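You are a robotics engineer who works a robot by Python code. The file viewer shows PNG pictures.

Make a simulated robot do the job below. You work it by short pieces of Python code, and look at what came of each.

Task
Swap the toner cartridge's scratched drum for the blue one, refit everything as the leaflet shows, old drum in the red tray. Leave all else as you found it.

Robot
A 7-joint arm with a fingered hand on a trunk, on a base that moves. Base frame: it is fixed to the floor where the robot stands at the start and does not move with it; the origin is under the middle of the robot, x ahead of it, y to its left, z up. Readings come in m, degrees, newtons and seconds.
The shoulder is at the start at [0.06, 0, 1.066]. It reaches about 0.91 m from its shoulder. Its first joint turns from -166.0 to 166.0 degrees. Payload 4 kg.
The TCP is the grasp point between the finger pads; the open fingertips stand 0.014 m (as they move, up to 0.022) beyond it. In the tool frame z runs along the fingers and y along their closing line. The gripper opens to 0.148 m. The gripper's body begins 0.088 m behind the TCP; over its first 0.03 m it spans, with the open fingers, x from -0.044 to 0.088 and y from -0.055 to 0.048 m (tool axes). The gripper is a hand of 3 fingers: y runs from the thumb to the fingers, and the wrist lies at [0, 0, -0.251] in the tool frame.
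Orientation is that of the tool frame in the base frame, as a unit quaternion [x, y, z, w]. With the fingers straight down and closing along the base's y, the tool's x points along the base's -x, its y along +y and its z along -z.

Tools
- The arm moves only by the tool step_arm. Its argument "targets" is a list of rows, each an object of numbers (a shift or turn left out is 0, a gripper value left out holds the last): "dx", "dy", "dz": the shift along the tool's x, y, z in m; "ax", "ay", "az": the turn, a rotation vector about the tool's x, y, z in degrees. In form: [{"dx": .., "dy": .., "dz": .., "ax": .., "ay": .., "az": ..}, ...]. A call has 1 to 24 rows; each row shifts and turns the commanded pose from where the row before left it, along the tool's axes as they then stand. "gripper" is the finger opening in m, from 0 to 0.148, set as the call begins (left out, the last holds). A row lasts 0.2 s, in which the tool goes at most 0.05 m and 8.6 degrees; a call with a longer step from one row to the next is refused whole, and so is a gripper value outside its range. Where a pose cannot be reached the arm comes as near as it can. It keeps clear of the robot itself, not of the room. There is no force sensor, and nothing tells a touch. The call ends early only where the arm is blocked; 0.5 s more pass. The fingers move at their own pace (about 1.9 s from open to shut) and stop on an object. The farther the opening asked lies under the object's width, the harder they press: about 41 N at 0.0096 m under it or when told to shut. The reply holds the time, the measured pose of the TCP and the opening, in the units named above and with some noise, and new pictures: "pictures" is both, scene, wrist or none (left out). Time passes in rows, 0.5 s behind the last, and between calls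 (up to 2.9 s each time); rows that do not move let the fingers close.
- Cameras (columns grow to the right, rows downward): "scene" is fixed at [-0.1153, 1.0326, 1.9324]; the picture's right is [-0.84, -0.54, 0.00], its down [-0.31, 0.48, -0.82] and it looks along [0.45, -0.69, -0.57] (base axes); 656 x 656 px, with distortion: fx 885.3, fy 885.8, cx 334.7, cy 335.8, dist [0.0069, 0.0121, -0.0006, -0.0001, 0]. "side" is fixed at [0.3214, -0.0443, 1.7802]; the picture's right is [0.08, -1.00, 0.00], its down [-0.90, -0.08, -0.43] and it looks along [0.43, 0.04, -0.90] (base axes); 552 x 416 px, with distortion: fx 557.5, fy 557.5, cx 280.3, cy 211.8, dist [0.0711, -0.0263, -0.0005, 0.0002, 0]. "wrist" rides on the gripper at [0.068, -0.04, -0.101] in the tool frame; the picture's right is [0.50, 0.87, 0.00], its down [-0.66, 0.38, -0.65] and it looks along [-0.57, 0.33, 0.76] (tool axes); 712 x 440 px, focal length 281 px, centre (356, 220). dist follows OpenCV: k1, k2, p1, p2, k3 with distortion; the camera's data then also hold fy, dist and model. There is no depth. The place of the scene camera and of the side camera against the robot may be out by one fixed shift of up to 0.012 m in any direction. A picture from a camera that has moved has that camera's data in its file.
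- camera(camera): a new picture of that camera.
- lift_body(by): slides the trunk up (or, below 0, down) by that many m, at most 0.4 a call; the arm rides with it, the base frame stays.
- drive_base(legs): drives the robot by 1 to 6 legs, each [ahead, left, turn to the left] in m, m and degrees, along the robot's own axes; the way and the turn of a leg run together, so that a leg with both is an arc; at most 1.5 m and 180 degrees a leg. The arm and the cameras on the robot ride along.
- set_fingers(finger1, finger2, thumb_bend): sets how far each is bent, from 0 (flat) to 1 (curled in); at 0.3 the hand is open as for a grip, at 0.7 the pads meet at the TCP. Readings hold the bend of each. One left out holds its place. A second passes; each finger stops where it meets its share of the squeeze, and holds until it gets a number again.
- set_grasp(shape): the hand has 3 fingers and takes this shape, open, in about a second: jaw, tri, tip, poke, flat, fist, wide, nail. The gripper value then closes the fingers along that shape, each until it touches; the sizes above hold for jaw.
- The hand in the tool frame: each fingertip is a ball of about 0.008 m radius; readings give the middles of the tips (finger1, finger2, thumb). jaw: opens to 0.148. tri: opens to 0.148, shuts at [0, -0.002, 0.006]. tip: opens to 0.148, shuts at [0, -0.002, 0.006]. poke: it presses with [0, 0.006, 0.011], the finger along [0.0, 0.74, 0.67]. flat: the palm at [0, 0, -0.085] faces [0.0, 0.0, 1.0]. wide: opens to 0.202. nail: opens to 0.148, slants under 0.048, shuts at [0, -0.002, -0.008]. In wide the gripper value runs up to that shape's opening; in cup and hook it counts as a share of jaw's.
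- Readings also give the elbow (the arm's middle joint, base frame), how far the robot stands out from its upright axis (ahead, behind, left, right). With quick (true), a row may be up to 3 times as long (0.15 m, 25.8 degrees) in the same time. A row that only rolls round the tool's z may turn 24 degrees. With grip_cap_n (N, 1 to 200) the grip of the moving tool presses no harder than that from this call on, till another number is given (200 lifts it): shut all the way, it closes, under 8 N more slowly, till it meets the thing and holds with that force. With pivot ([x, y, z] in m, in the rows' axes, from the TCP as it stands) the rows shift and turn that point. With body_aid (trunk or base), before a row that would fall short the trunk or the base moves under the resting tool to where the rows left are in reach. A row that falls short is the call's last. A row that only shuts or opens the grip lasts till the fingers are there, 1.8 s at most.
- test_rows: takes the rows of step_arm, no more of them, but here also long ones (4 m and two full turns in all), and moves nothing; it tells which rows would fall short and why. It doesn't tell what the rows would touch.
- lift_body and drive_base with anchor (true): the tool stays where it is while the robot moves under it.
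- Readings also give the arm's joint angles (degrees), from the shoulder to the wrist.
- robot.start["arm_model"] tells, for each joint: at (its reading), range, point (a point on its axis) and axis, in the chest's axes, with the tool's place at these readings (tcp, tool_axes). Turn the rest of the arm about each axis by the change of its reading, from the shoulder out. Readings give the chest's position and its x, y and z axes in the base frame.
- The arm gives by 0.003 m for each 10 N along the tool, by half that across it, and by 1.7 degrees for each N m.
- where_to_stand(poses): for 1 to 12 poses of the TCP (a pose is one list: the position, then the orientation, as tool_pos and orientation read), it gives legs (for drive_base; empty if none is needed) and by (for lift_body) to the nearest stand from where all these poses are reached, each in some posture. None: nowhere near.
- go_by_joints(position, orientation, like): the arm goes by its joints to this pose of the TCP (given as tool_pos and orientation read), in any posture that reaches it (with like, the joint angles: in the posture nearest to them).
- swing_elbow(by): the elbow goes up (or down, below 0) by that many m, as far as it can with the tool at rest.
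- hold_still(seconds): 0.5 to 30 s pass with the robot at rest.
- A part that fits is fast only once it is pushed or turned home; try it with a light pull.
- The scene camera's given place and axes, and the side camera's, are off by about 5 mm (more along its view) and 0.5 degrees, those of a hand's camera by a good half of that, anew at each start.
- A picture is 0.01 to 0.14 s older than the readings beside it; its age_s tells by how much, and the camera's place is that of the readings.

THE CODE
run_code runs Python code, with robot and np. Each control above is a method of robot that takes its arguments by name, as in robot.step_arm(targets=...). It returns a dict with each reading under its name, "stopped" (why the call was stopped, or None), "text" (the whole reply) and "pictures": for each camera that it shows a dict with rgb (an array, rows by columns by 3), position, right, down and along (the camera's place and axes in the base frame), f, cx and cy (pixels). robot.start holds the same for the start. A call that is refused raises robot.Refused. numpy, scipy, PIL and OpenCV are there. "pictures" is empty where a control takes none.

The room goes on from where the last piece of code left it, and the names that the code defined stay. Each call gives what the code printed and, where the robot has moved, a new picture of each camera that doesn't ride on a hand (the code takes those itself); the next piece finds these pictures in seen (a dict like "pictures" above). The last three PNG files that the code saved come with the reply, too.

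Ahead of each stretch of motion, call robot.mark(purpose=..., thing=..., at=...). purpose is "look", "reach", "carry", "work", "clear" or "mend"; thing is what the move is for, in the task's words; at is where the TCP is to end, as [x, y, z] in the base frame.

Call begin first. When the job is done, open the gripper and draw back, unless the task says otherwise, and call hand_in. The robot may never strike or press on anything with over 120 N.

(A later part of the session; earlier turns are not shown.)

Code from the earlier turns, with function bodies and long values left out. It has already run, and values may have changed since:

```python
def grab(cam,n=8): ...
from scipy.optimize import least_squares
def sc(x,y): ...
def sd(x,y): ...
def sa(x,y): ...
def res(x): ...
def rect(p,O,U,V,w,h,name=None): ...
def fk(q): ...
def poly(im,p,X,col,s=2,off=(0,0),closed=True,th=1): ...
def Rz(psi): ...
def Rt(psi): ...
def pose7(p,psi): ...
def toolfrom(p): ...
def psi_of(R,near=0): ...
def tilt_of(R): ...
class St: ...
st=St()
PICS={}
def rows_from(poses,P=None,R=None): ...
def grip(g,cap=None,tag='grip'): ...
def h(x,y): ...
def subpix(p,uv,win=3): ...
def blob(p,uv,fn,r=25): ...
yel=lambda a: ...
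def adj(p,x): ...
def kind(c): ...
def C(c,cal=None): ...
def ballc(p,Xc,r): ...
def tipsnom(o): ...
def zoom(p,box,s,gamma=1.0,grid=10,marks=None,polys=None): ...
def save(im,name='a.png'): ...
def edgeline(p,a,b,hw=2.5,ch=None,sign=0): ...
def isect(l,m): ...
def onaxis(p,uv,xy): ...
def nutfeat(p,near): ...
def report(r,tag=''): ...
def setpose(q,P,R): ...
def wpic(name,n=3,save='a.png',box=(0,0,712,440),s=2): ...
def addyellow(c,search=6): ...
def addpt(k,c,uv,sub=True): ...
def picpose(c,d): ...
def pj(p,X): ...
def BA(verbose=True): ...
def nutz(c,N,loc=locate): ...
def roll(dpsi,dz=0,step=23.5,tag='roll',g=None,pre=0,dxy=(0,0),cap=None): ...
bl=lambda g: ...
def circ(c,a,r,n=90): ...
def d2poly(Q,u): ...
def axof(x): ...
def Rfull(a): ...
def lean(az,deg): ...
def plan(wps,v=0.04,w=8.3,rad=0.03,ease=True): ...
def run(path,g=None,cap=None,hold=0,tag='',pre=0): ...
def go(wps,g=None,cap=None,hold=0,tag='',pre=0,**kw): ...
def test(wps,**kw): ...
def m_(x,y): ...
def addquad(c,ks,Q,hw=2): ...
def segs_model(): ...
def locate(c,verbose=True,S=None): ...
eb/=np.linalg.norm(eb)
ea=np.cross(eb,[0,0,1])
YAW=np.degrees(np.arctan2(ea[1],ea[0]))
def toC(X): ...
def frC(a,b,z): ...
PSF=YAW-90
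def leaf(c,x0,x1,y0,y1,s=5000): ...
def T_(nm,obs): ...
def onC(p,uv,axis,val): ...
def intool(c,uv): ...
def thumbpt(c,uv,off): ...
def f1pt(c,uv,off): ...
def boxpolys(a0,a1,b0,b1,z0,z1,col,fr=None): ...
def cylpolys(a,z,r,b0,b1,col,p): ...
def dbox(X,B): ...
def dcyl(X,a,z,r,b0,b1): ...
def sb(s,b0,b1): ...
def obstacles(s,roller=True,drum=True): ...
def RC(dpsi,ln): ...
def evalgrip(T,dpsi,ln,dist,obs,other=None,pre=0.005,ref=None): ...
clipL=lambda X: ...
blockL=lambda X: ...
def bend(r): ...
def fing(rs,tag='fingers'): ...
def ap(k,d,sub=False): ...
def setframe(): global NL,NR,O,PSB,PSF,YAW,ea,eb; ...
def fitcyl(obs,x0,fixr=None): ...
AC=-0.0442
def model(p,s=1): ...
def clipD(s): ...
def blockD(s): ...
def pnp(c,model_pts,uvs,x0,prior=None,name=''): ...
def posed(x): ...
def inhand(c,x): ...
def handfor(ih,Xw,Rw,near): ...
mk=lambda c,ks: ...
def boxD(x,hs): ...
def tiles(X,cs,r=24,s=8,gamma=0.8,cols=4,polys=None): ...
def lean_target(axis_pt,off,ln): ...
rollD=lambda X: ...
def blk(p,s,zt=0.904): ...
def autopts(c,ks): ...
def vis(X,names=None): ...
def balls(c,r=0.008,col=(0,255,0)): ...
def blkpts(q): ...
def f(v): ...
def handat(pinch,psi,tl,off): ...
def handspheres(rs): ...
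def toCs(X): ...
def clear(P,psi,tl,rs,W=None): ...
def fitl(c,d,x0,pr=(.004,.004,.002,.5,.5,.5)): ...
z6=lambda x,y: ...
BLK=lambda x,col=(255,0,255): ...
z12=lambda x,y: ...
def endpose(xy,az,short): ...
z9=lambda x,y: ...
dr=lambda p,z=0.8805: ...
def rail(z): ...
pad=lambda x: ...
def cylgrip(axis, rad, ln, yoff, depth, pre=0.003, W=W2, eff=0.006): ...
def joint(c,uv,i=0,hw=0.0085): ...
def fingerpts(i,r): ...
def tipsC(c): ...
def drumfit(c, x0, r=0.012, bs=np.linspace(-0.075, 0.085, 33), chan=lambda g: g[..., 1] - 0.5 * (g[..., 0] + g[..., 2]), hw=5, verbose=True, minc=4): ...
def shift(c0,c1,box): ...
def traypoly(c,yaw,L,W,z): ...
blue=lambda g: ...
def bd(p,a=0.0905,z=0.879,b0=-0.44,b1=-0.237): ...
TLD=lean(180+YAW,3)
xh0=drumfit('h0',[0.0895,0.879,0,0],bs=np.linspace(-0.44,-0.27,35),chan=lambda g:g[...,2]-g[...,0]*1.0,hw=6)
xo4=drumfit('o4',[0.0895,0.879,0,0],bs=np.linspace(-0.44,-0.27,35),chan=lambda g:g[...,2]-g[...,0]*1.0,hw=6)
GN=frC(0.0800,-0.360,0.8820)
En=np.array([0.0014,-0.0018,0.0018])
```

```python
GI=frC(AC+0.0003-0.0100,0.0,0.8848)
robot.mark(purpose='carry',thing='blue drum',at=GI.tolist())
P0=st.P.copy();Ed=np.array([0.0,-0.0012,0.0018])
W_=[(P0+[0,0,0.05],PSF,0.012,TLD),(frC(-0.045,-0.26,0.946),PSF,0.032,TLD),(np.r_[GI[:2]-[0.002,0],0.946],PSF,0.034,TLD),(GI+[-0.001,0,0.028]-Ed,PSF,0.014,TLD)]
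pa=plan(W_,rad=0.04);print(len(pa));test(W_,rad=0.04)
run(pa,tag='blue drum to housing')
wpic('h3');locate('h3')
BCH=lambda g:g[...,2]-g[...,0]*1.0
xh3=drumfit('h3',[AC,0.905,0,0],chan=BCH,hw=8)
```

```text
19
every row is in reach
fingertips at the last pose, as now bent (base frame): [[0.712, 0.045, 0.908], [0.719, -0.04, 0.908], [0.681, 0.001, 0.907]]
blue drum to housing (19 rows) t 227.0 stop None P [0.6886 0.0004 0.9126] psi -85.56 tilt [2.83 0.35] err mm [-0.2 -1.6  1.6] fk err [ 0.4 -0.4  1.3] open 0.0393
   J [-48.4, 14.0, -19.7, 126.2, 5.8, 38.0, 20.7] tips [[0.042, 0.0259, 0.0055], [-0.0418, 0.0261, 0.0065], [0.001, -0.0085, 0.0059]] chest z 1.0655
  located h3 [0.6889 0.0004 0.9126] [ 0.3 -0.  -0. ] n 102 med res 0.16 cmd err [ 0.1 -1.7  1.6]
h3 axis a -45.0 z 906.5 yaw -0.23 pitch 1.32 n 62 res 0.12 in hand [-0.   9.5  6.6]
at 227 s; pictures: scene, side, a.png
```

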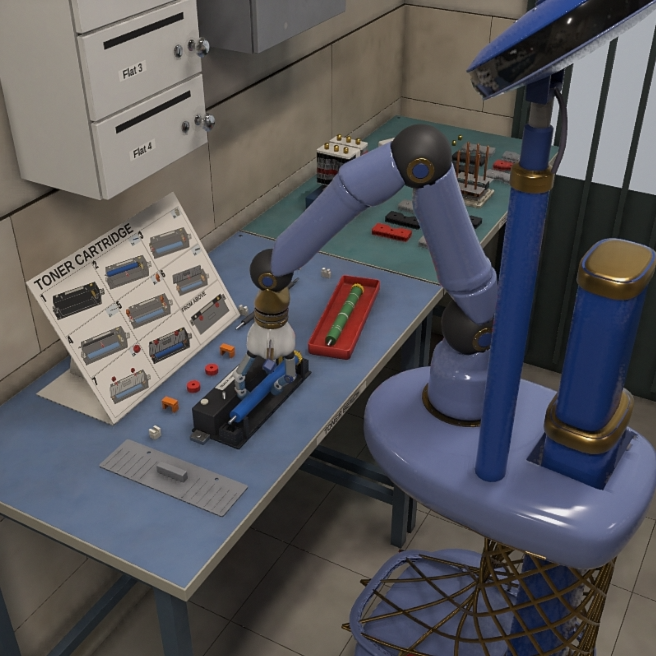

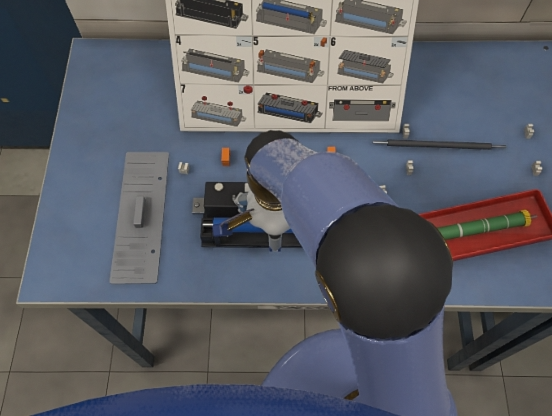

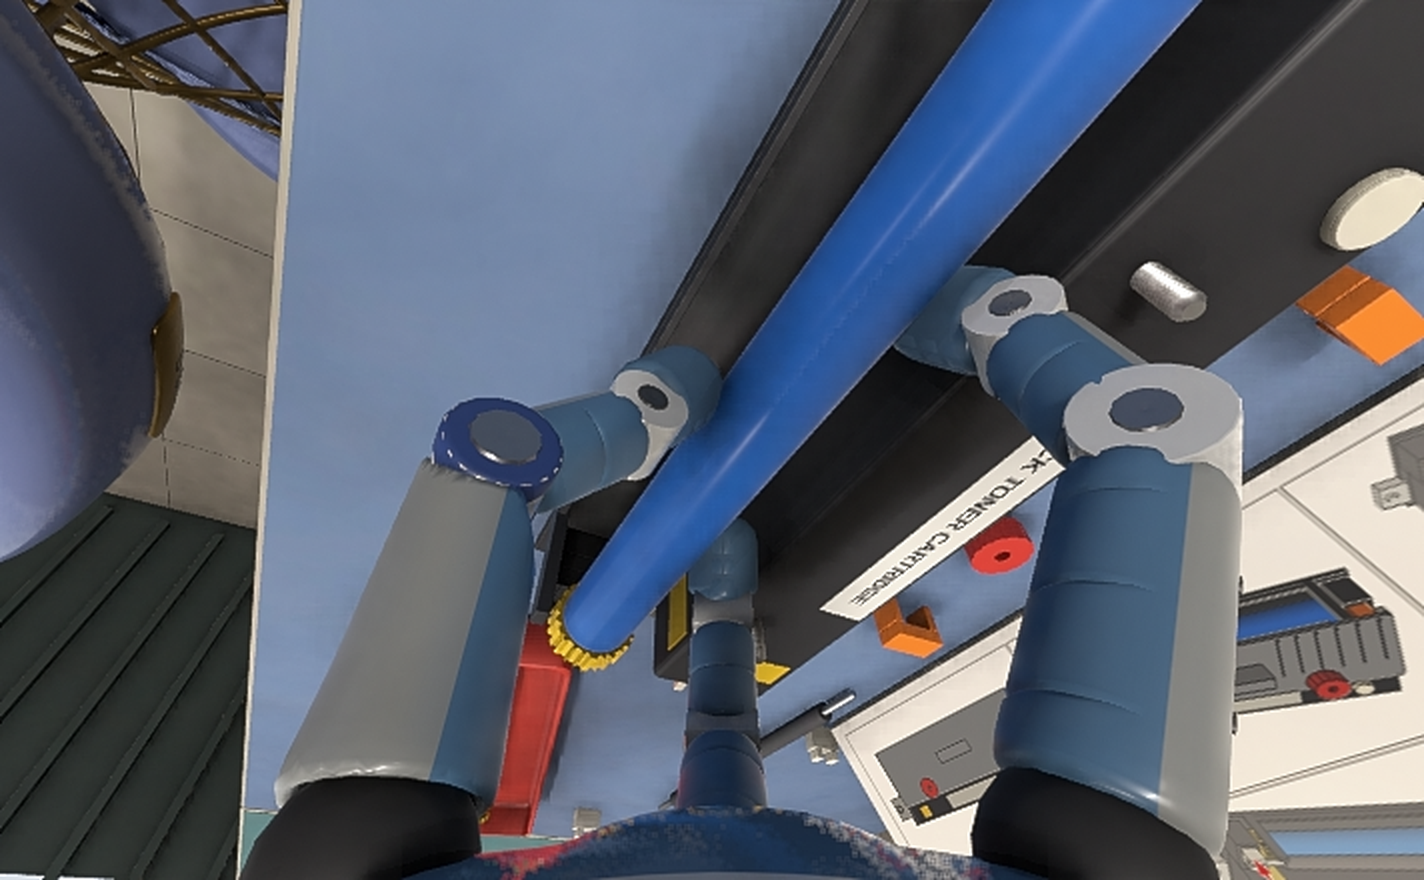

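```python
PICS['S13']=grab('scene',16);PICS['D13']=grab('side',16)
def dmodel(p,x,b0=0,bl=0.1055):
    A=lambda b:frC(x[0]+x[2]*b,b+b0,x[1]+x[3]*b);t=A(0.1)-A(0)
    return [(circ(A(-0.097),t,0.012,40),(255,0,0)),(circ(A(-0.097),t,0.0142,40),(255,0,255)),(circ(A(-0.1065),t,0.0142,40),(0,255,255)),(circ(A(bl),t,0.012,40),(255,0,0)),(circ(A(0.124),t,0.0025,20),(0,255,0)),(circ(A(-0.124),t,0.0025,20),(0,255,0))]
xs=[AC,0.880,0,0];xn=[-0.0456,0.908,-0.002,0.012]
a=zoom(C('g1'),(265,275,335,345),9,0.8,polys=dmodel(C('g1'),xs));b=zoom(C('h3'),(260,280,330,350),9,0.8,polys=dmodel(C('h3'),xn));save(np.hstack([a,b]),'a.png')
a=zoom(C('S9'),(218,405,253,440),18,0.6,polys=dmodel(C('S9'),xs));b=zoom(C('S13'),(218,400,253,435),18,0.6,polys=dmodel(C('S13'),xn));save(np.hstack([a,b]),'b.png')
a=zoom(C('D9'),(195,213,230,248),18,0.6,polys=dmodel(C('D9'),xs));b=zoom(C('D13'),(195,208,230,243),18,0.6,polys=dmodel(C('D13'),xn));save(np.hstack([a,b]),'c.png')
```

```text
at 227 s; pictures: a.png, b.png, c.png
```

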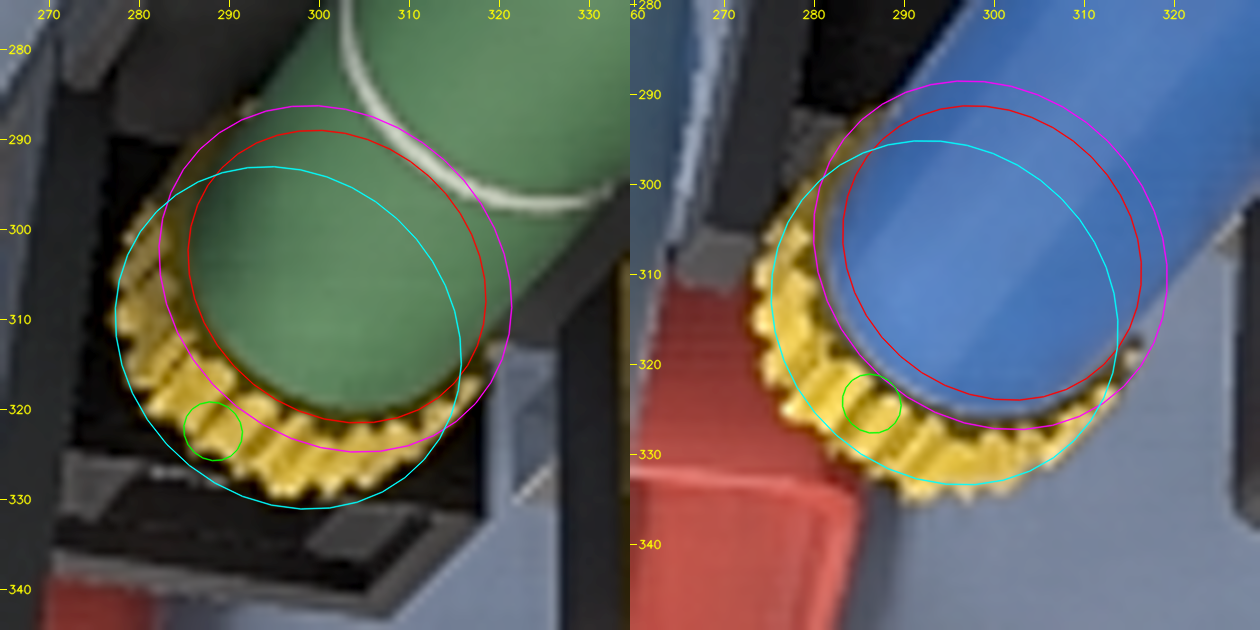

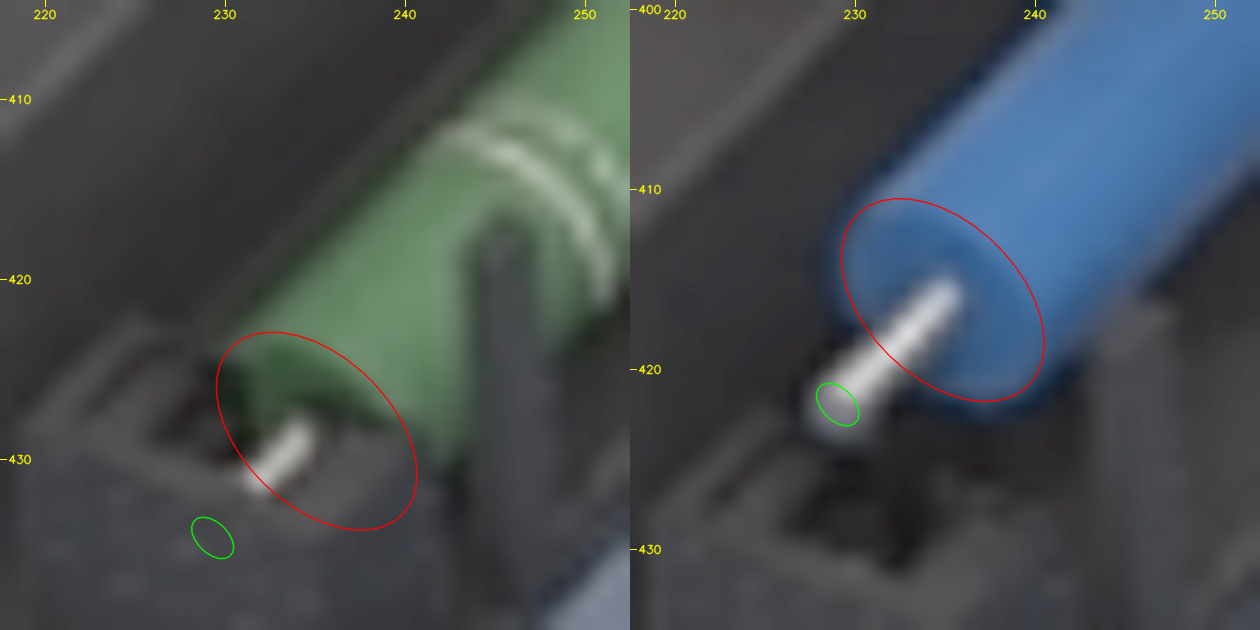

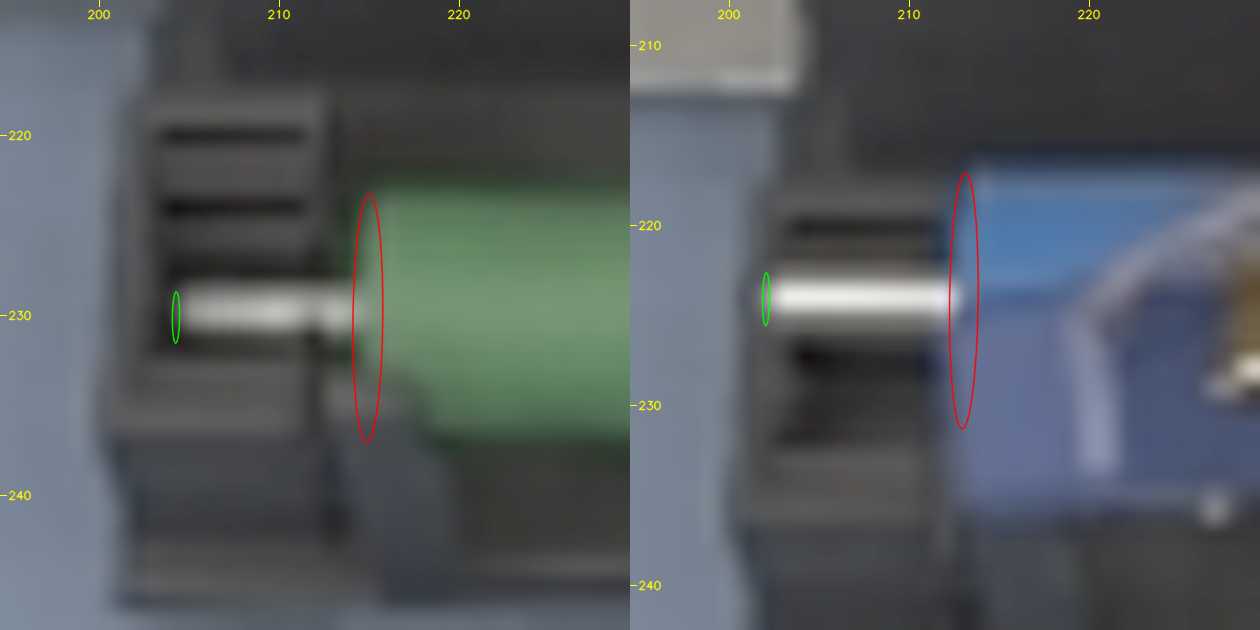

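```python
sh=ea*0.0016+eb*(-0.0002)
go([(st.P+sh+[0,0,-0.012],PSF,0.01,TLD),(st.P+sh+[0,0,-0.0275],PSF,0.005,TLD)],rad=0.004,tag='seat drum')
wpic('h4');locate('h4')
xh4=drumfit('h4',[AC,0.880,0,0],chan=BCH,hw=6)
PICS['S14']=grab('scene',12);PICS['D14']=grab('side',12)
a=zoom(C('g1'),(265,275,335,345),9,0.8,polys=dmodel(C('g1'),xs));b=zoom(C('h4'),(265,275,335,345),9,0.8,polys=dmodel(C('h4'),xs));save(np.hstack([a,b]),'b.png')
a=zoom(C('S14'),(218,405,253,440),18,0.6,polys=dmodel(C('S9'),xs));b=zoom(C('D14'),(195,213,230,248),18,0.6,polys=dmodel(C('D9'),xs));save(np.hstack([a,b]),'c.png')
```

```text
seat drum (6 rows) t 228.7 stop None P [0.69   0.0003 0.8858] psi -85.48 tilt [3.16 0.24] err mm [-0.4 -1.7  2.3] fk err [ 0.1 -0.9  1.7] open 0.0395
   J [-49.5, 18.0, -21.3, 127.4, 9.5, 33.3, 17.3] tips [[0.0422, 0.0273, 0.0065], [-0.0419, 0.0271, 0.0063], [-0.0005, -0.0069, 0.005]] chest z 1.0655
  located h4 [0.6899 0.0005 0.8863] [-0.2  0.2  0.4] n 78 med res 0.15 cmd err [-0.5 -1.5  2.8]
h4 axis a -43.5 z 881.1 yaw -0.29 pitch 0.77 n 62 res 0.13 in hand [-0.  10.1  5.8]
at 229 s; pictures: scene, side, a.png, b.png, c.png
```

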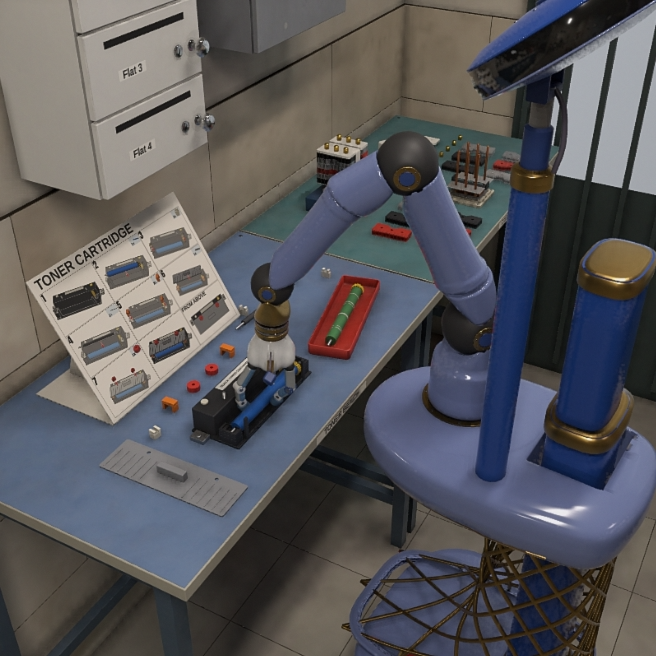

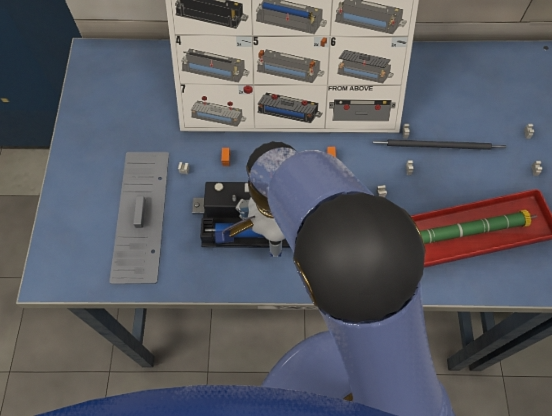

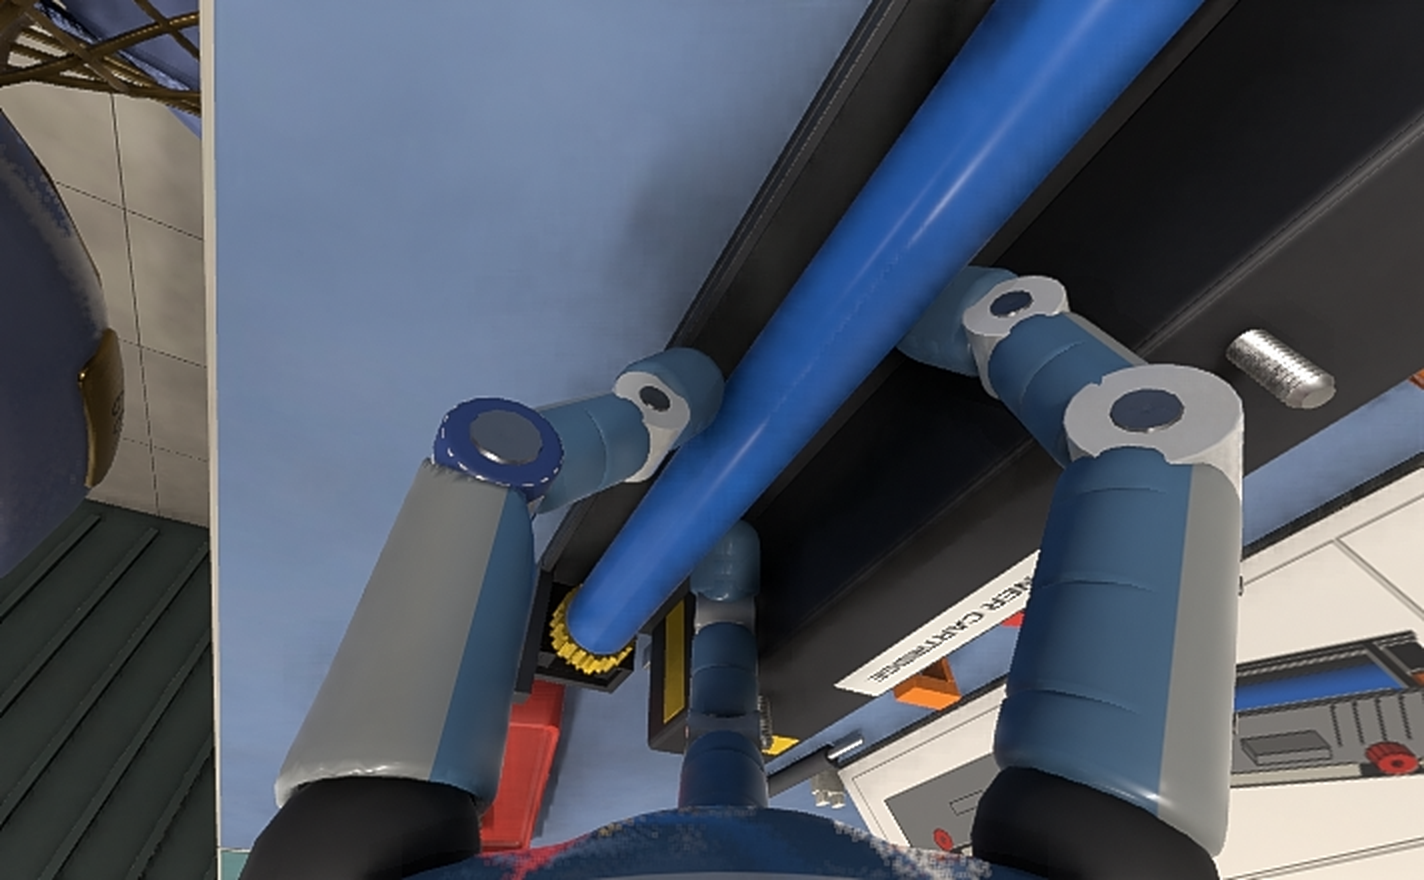

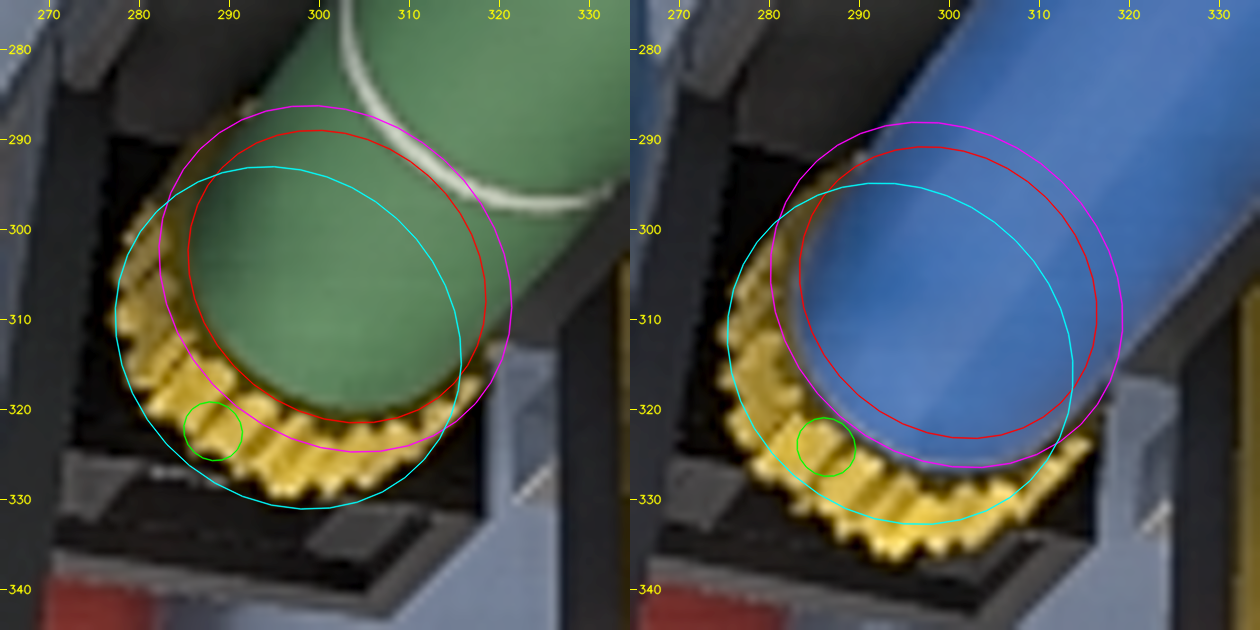

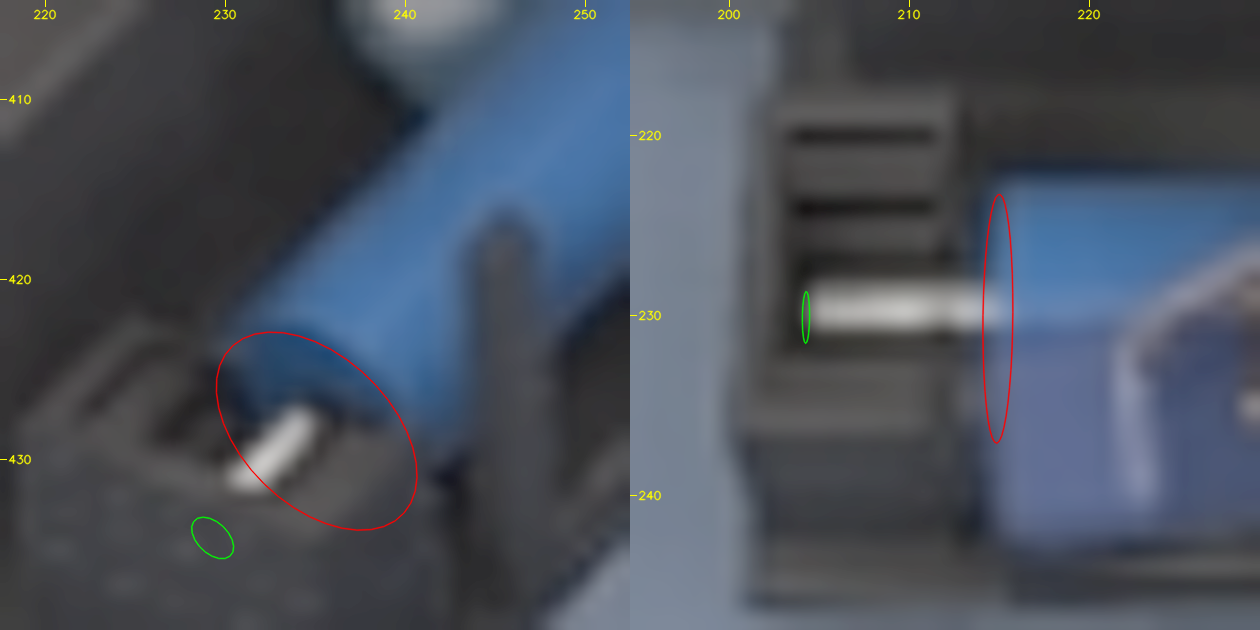

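```python
fing([0.057,0.057,0.012])
wpic('h5',save=None);locate('h5')
xh5=drumfit('h5',[AC,0.880,0,0],chan=BCH,hw=6)
PICS['S15']=grab('scene',12);PICS['D15']=grab('side',12)
a=zoom(C('g1'),(265,275,335,345),9,0.8,polys=dmodel(C('g1'),xs));b=zoom(C('h5'),(265,275,335,345),9,0.8,polys=dmodel(C('h5'),xs));save(np.hstack([a,b]),'b.png')
a=zoom(C('S15'),(218,405,253,440),18,0.6,polys=dmodel(C('S9'),xs));b=zoom(C('D15'),(195,213,230,248),18,0.6,polys=dmodel(C('D9'),xs));save(np.hstack([a,b]),'c.png')
```

```text
fingers t 229.6 stop None P [0.688  0.0007 0.8857] psi -85.55 tilt [2.98 0.21] err mm [-2.4 -1.3  2.2] fk err [-1.3 -1.1  0.6] open 0.0514
   J [-49.5, 18.0, -21.2, 127.6, 9.5, 33.2, 17.2] tips [[0.0511, 0.0293, 0.0057], [-0.0517, 0.0309, 0.0058], [0.0003, -0.0117, 0.0051]] chest z 1.0651
   bend [0.42, 0.42, 0.67] r [58.9026 60.2222 11.7   ] asked [57. 57. 12.]
  located h5 [0.688  0.0006 0.8857] [-0.  -0.1 -0. ] n 85 med res 0.16 cmd err [-2.4 -1.4  2.2]
h5 axis a -43.6 z 878.8 yaw 0.12 pitch 0.28 n 66 res 0.12 in hand [-0.  11.7  7.5]
at 230 s; pictures: scene, side, b.png, c.png
```

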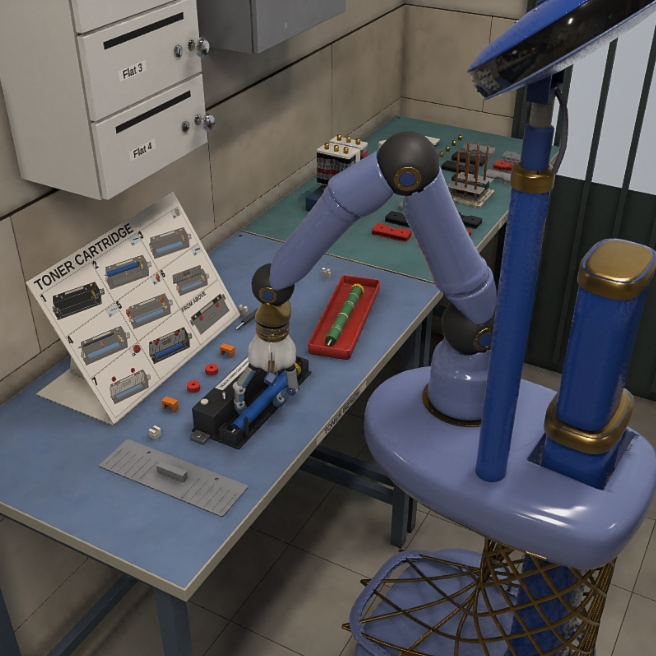

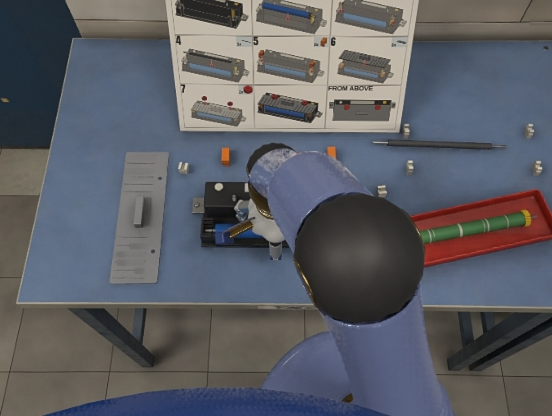

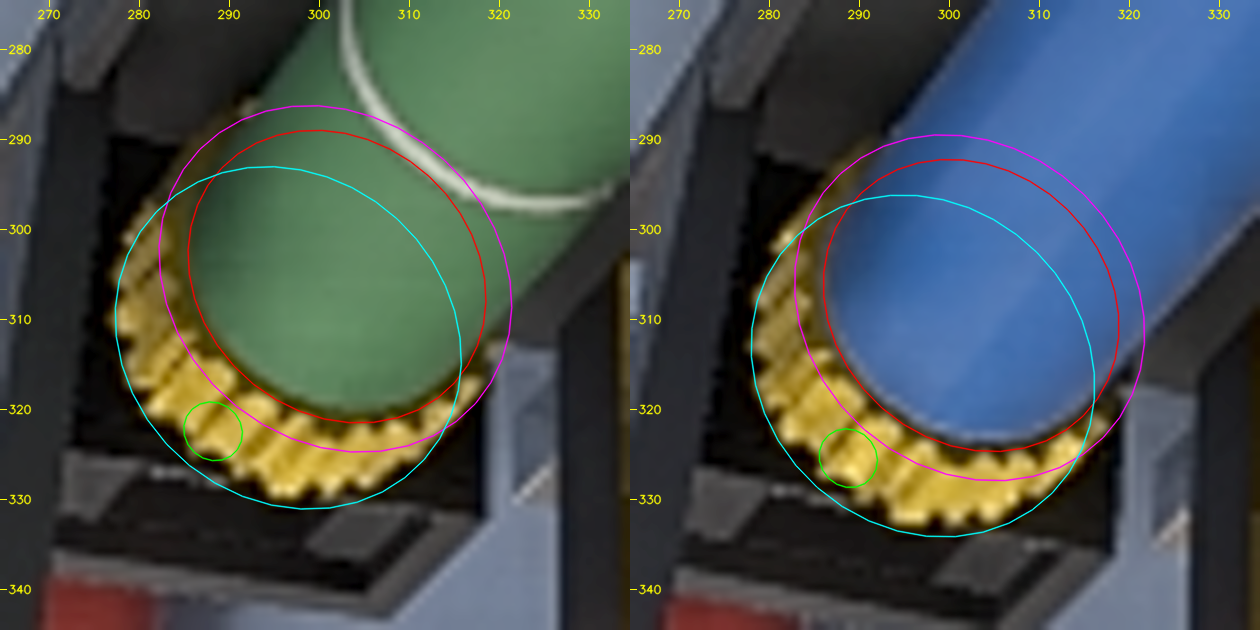

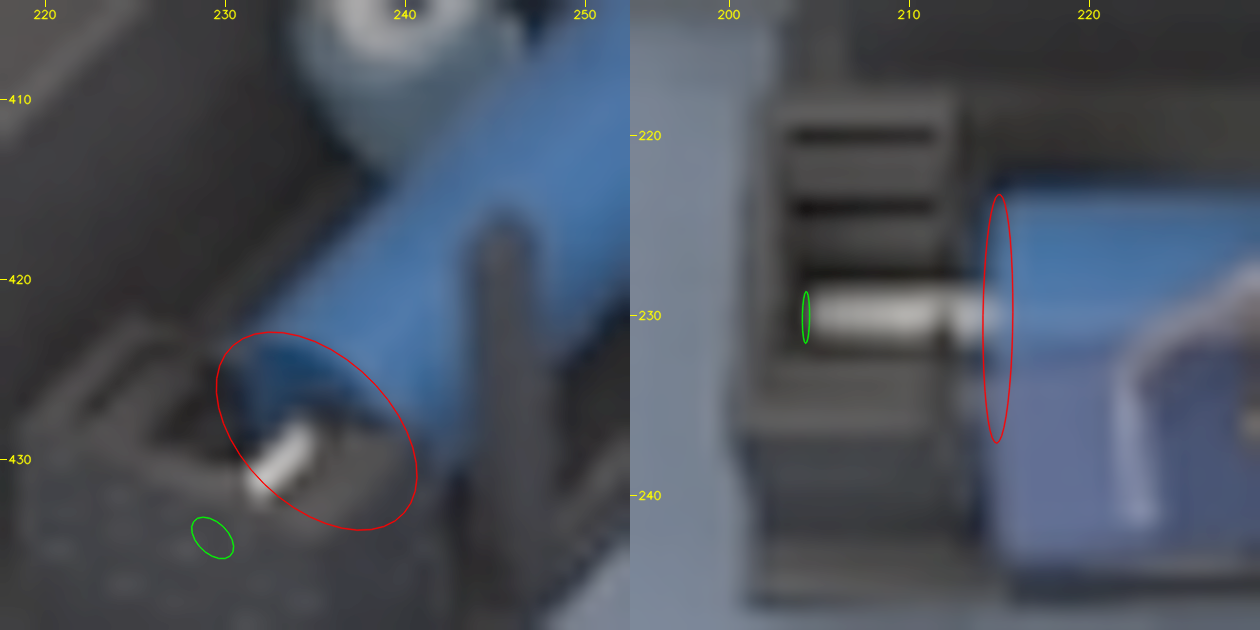

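```python
z10=lambda x,y:(300+x/10-.5,145+y/10-.5)
BPT=blkpts([.0079,.0032,.0069,.0079,.0069,.006,.0174,.0114])
xb6=pnp('b6',[BPT[k] for k in ('fo','fo2','bo','bo2','fi','fi2','bi','bi2','lfi','lbi')],[z10(*u) for u in ((258,568),(355,596),(478,637),(569,668),(353,333),(449,360),(585,418),(676,440),(375,158),(663,255))],np.r_[toC([0.8,-0.18,0.8774]),0,0,0.15],prior=np.array([.01,.01,.0007,.02,.02,.3]),name='right blk')
XBR=frC(*xb6[:3]);YBR=np.degrees(xb6[5])+YAW;print(XBR,YBR)
def pocket(s,aw=0.01425,ap=0.0085,zr=0.887,zp=0.8843,b0=0.1105,b1=0.1255,ac=AC,zt=0.890):
    R=lambda a0,a1,b0,b1,z:np.array([frC(ac+a,s*b,z) for a,b in ((a0,b0),(a1,b0),(a1,b1),(a0,b1),(a0,b0))])
    return [(R(-0.0176,0.0176,0.110,0.130,zt),(0,255,255)),(R(-aw,aw,b0,b1,zt),(255,0,255)),(R(-ap,ap,b0,b1,zr),(0,255,0))]
def pz(c,s,r=40,sc=8,**kw):
    p=C(c);u=pj(p,frC(AC,s*0.118,0.888))[0].astype(int);return zoom(p,(u[0]-r,u[1]-r,u[0]+r,u[1]+r),sc,0.5,polys=pocket(s,**kw))
save(np.hstack([pz('b10',1,44,7),pz('f1',1,28,11)]),'a.png')
save(np.hstack([pz('b11',1,56,6),pz('k5',1,48,7)]),'b.png')
save(np.hstack([pz('g0',-1,28,11),pz('r3',-1,44,7)]),'c.png')
```

```text
right blk b6 pos [  39.4 -190.3  877.1] rot [-0.2  0.3  8.4] +- [0.2 0.3 0.5] [0.6 0.6 0.6] res 0.8
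[ 0.7979 -0.1815  0.8771] 12.972826914878354
at 230 s; pictures: a.png, b.png, c.png
```

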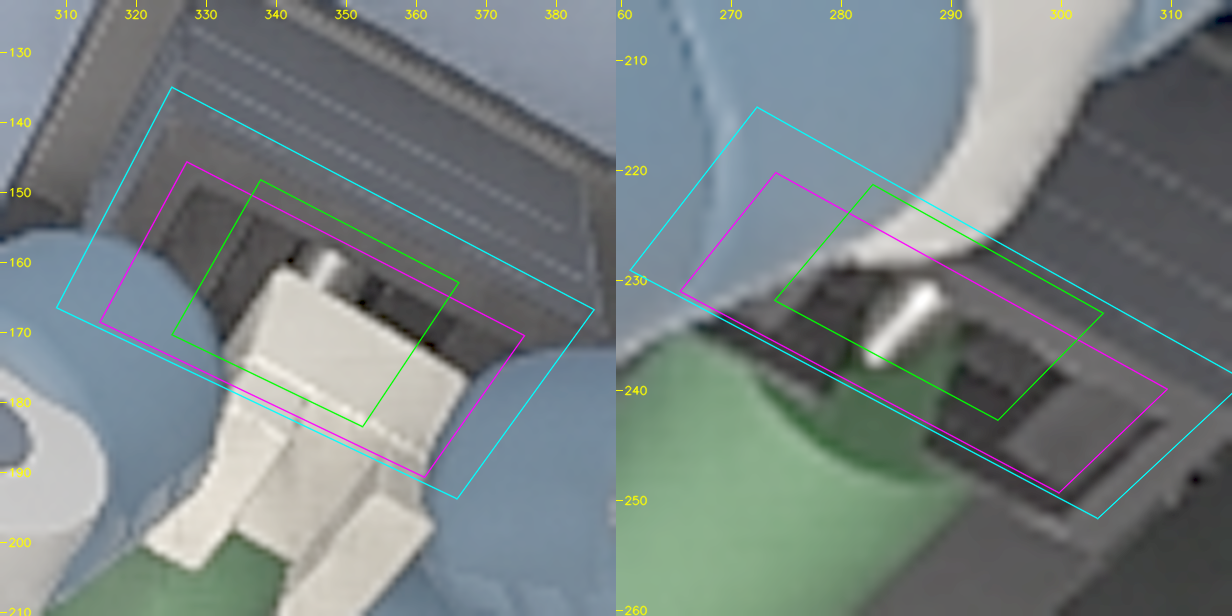

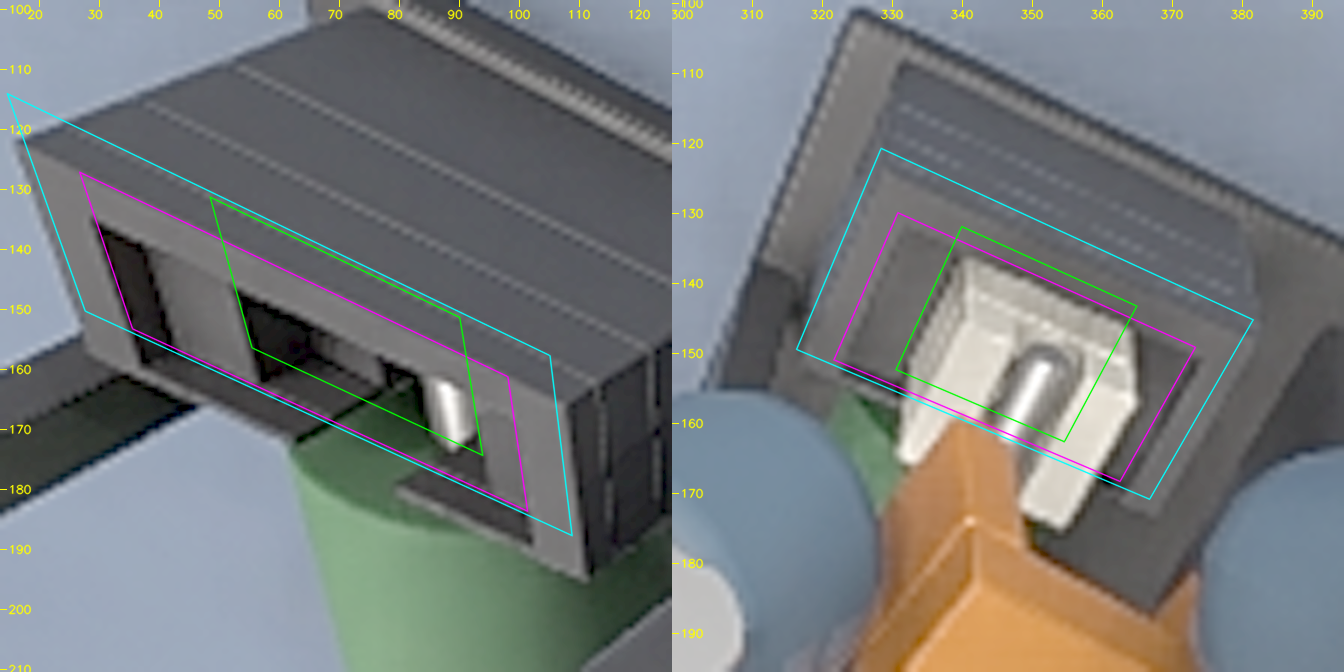

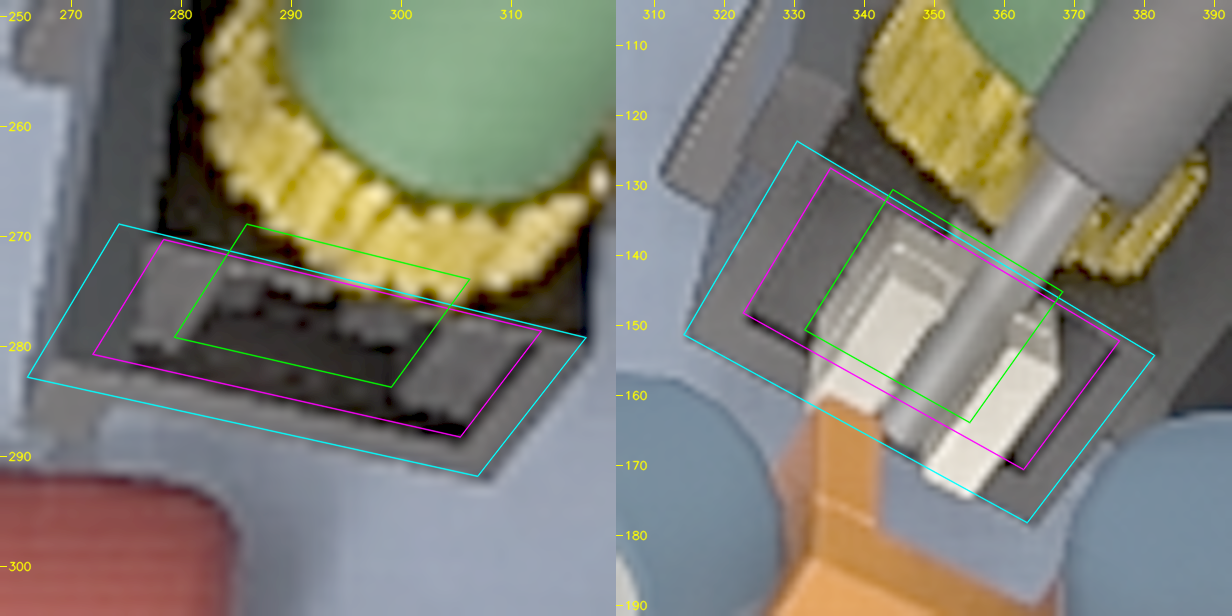

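```python
save(np.hstack([zoom(C('b10'),(308,128,392,196),8,0.45),zoom(C('k5'),(308,112,392,180),8,0.45)]),'a.png')
save(np.hstack([zoom(C('r3'),(308,116,392,184),8,0.45),zoom(C('g0'),(262,258,322,298),12,0.45)[:, :672][np.r_[0:480,[0]*64]]]),'b.png')
save(np.hstack([zoom(C('f0'),(262,222,322,272),11,0.45),zoom(C('f2'),(256,238,316,288),11,0.45)]),'c.png')
```

```text
at 230 s; pictures: a.png, b.png, c.png
```

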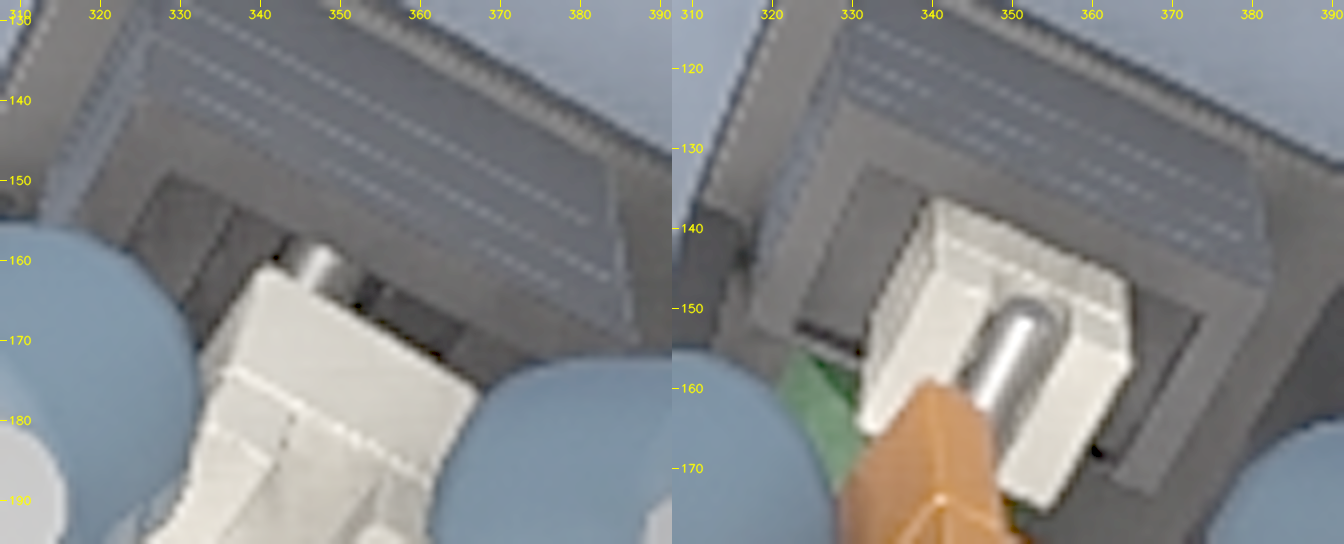

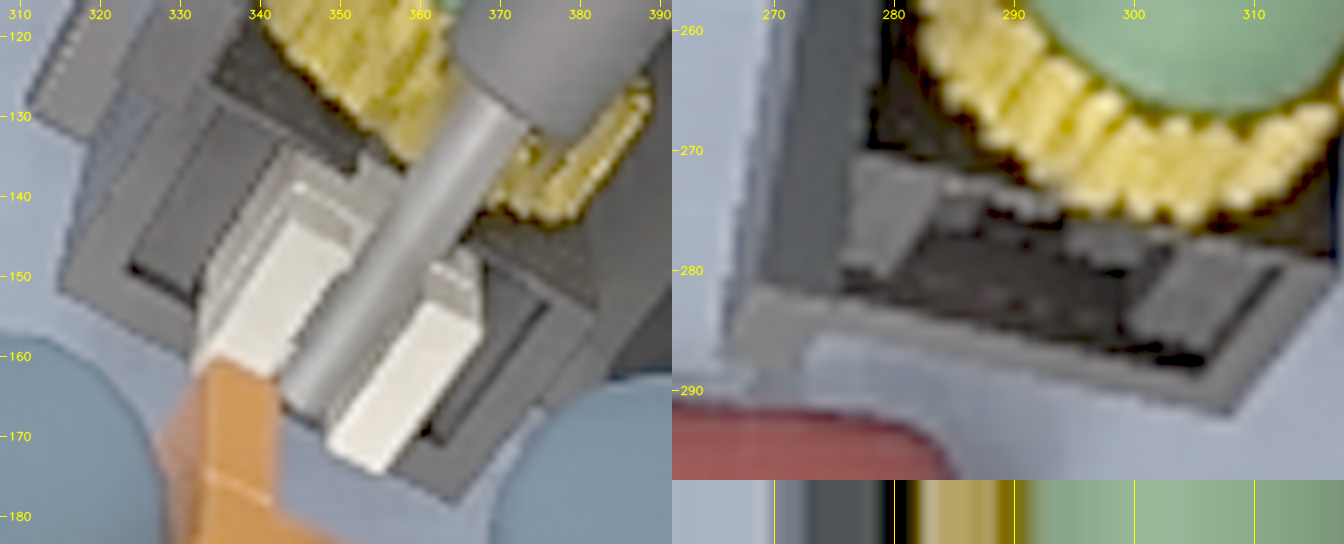

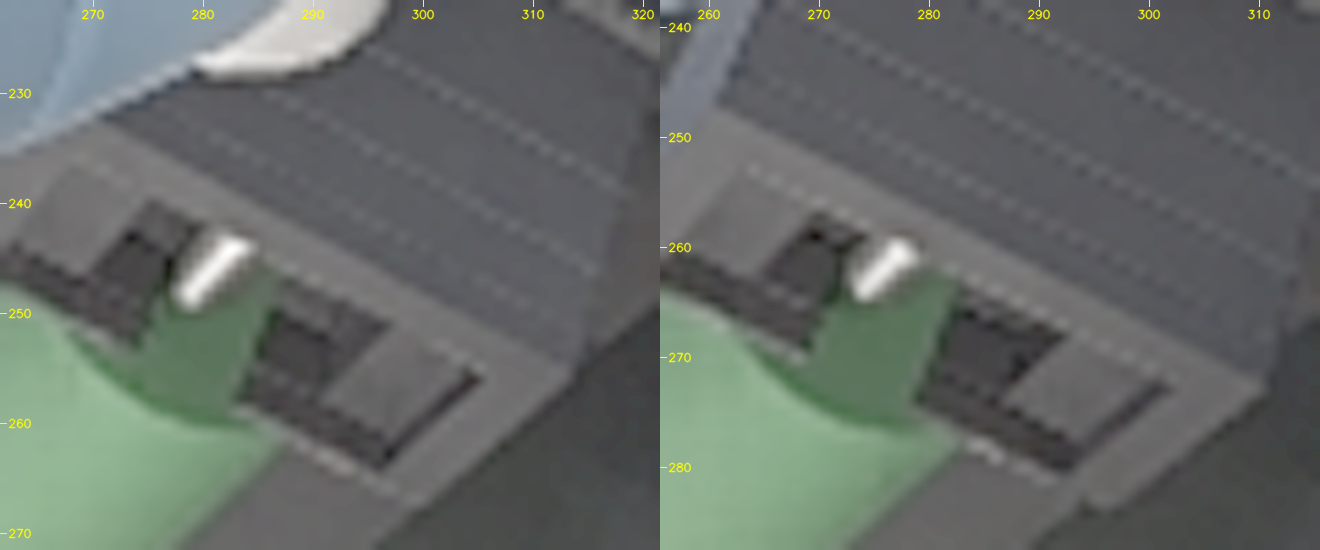

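```python
Z=lambda x0,y0,s,dx=0:(lambda x,y:(x0+(x-dx)/s-.5,y0+y/s-.5))
zb=Z(308,128,8);zk=Z(308,112,8,672);zr=Z(308,116,8);zg=Z(262,258,12,672);zf=Z(262,222,11);zf2=Z(256,238,11,660);z9=Z(10,75,9)
PO={('b10',1):dict(Fo=zb(143,98),Bo=zb(638,340),rFo=zb(168,170)),
('k5',1):dict(Fo=zk(843,100),Bo=zk(1270,290),Bi=zk(1153,494),rFo=zk(864,164),rBo=zk(1203,318),rFi=zk(795,331),rBi=zk(1112,468)),
('f0',1):dict(Bo=zf(572,375),Bi=zf(412,504),rBo=zf(487,378),rBi=zf(381,473),pBi=zf(322,405),pFi=zf(86,275)),
('f2',1):dict(Bo=zf2(1270,388),rBo=zf2(1176,386),rBi=zf2(1069,477),pBi=zf2(1003,402),pFi=zf2(757,272)),
('b11',1):dict(Fo=z9(58,430),Bo=z9(885,823),Bi=z9(922,1088),Fi=z9(163,745),rFo=z9(172,540),rFi=z9(250,765),rBi=z9(838,1035),fFi=z9(297,742),pFi=z9(429,790),qFi=z9(500,745)),
('r3',-1):dict(Fo=zr(57,290),Bo=zr(454,505),Bi=zr(596,316),rFo=zr(126,271),rBo=zr(439,448),rBi=zr(552,302)),
('g0',-1):dict(Bo=zg(1232,417),rBo=zg(1203,378),rBi=zg(1290,263),rFo=zg(838,291),pFo=zg(893,274),pBo=zg(1127,330))}
def ppt(v,s,k):
    acL,acR,bL,bR,zt,AW,BO,BI,AR,BRr,AP,dr,dp=v[:13];ac=acL if s>0 else acR;bc=bL if s>0 else bR
    sa=-1 if 'F' in k else 1;out=k[-1]=='o'
    if k[0] in 'FB': return frC(ac+sa*AW,s*(bc+(BO if out else -BI)),zt)
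    a,z={'r':(AR,0),'f':(AR,dr),'p':(AP,dr),'q':(AP,dp)}[k[0]]
    return frC(ac+sa*a,s*(bc+(BRr if out else -BRr)),zt-z)
keys=list(PO)
def f(v):
    out=[]
    for j,(c,s) in enumerate(keys):
        d=v[13+3*j:16+3*j];out+=list(d/(0.0012 if c=='b11' else 0.0003))
        for k,u in PO[(c,s)].items(): out+=list((pj(C(c),ppt(v,s,k)-d)[0]-u)/0.4)
    return np.array(out)
v0=np.r_[AC,AC,.1175,.1175,.891,.0176,.012,.008,.01425,.0075,.0085,.003,.007,np.zeros(3*len(keys))]
o=least_squares(f,v0,x_scale=1e-3,loss='soft_l1');PV=o.x[:13]
print(dict(zip('acL acR bL bR zt AW BO BI AR BR AP dr dp'.split(),(PV*1000).round(1))));print((np.sqrt(np.diag(np.linalg.inv(o.jac.T@o.jac)))[:13]*1000).round(2),np.abs(o.fun).max(),(o.x[13:]*1000).round(1))
```

```text
{'acL': np.float64(-43.2), 'acR': np.float64(-44.0), 'bL': np.float64(117.7), 'bR': np.float64(117.7), 'zt': np.float64(891.5), 'AW': np.float64(17.8), 'BO': np.float64(11.3), 'BI': np.float64(8.4), 'AR': np.float64(14.0), 'BR': np.float64(7.3), 'AP': np.float64(8.6), 'dr': np.float64(2.9), 'dp': np.float64(7.4)}
[0.22 0.31 0.43 0.5  0.48 0.1  0.14 0.18 0.09 0.09 0.13 0.19 0.26] 6.345891572516393 [-0.  -0.1 -0.   0.2 -0.   0.1  0.1  0.2 -0.2 -0.2 -0.  -0.1 -2.  -0.5 -1.3  0.1  0.2  0.  -0.1 -0.2  0.3]
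at 230 s; pictures: none, as the robot has not moved
```

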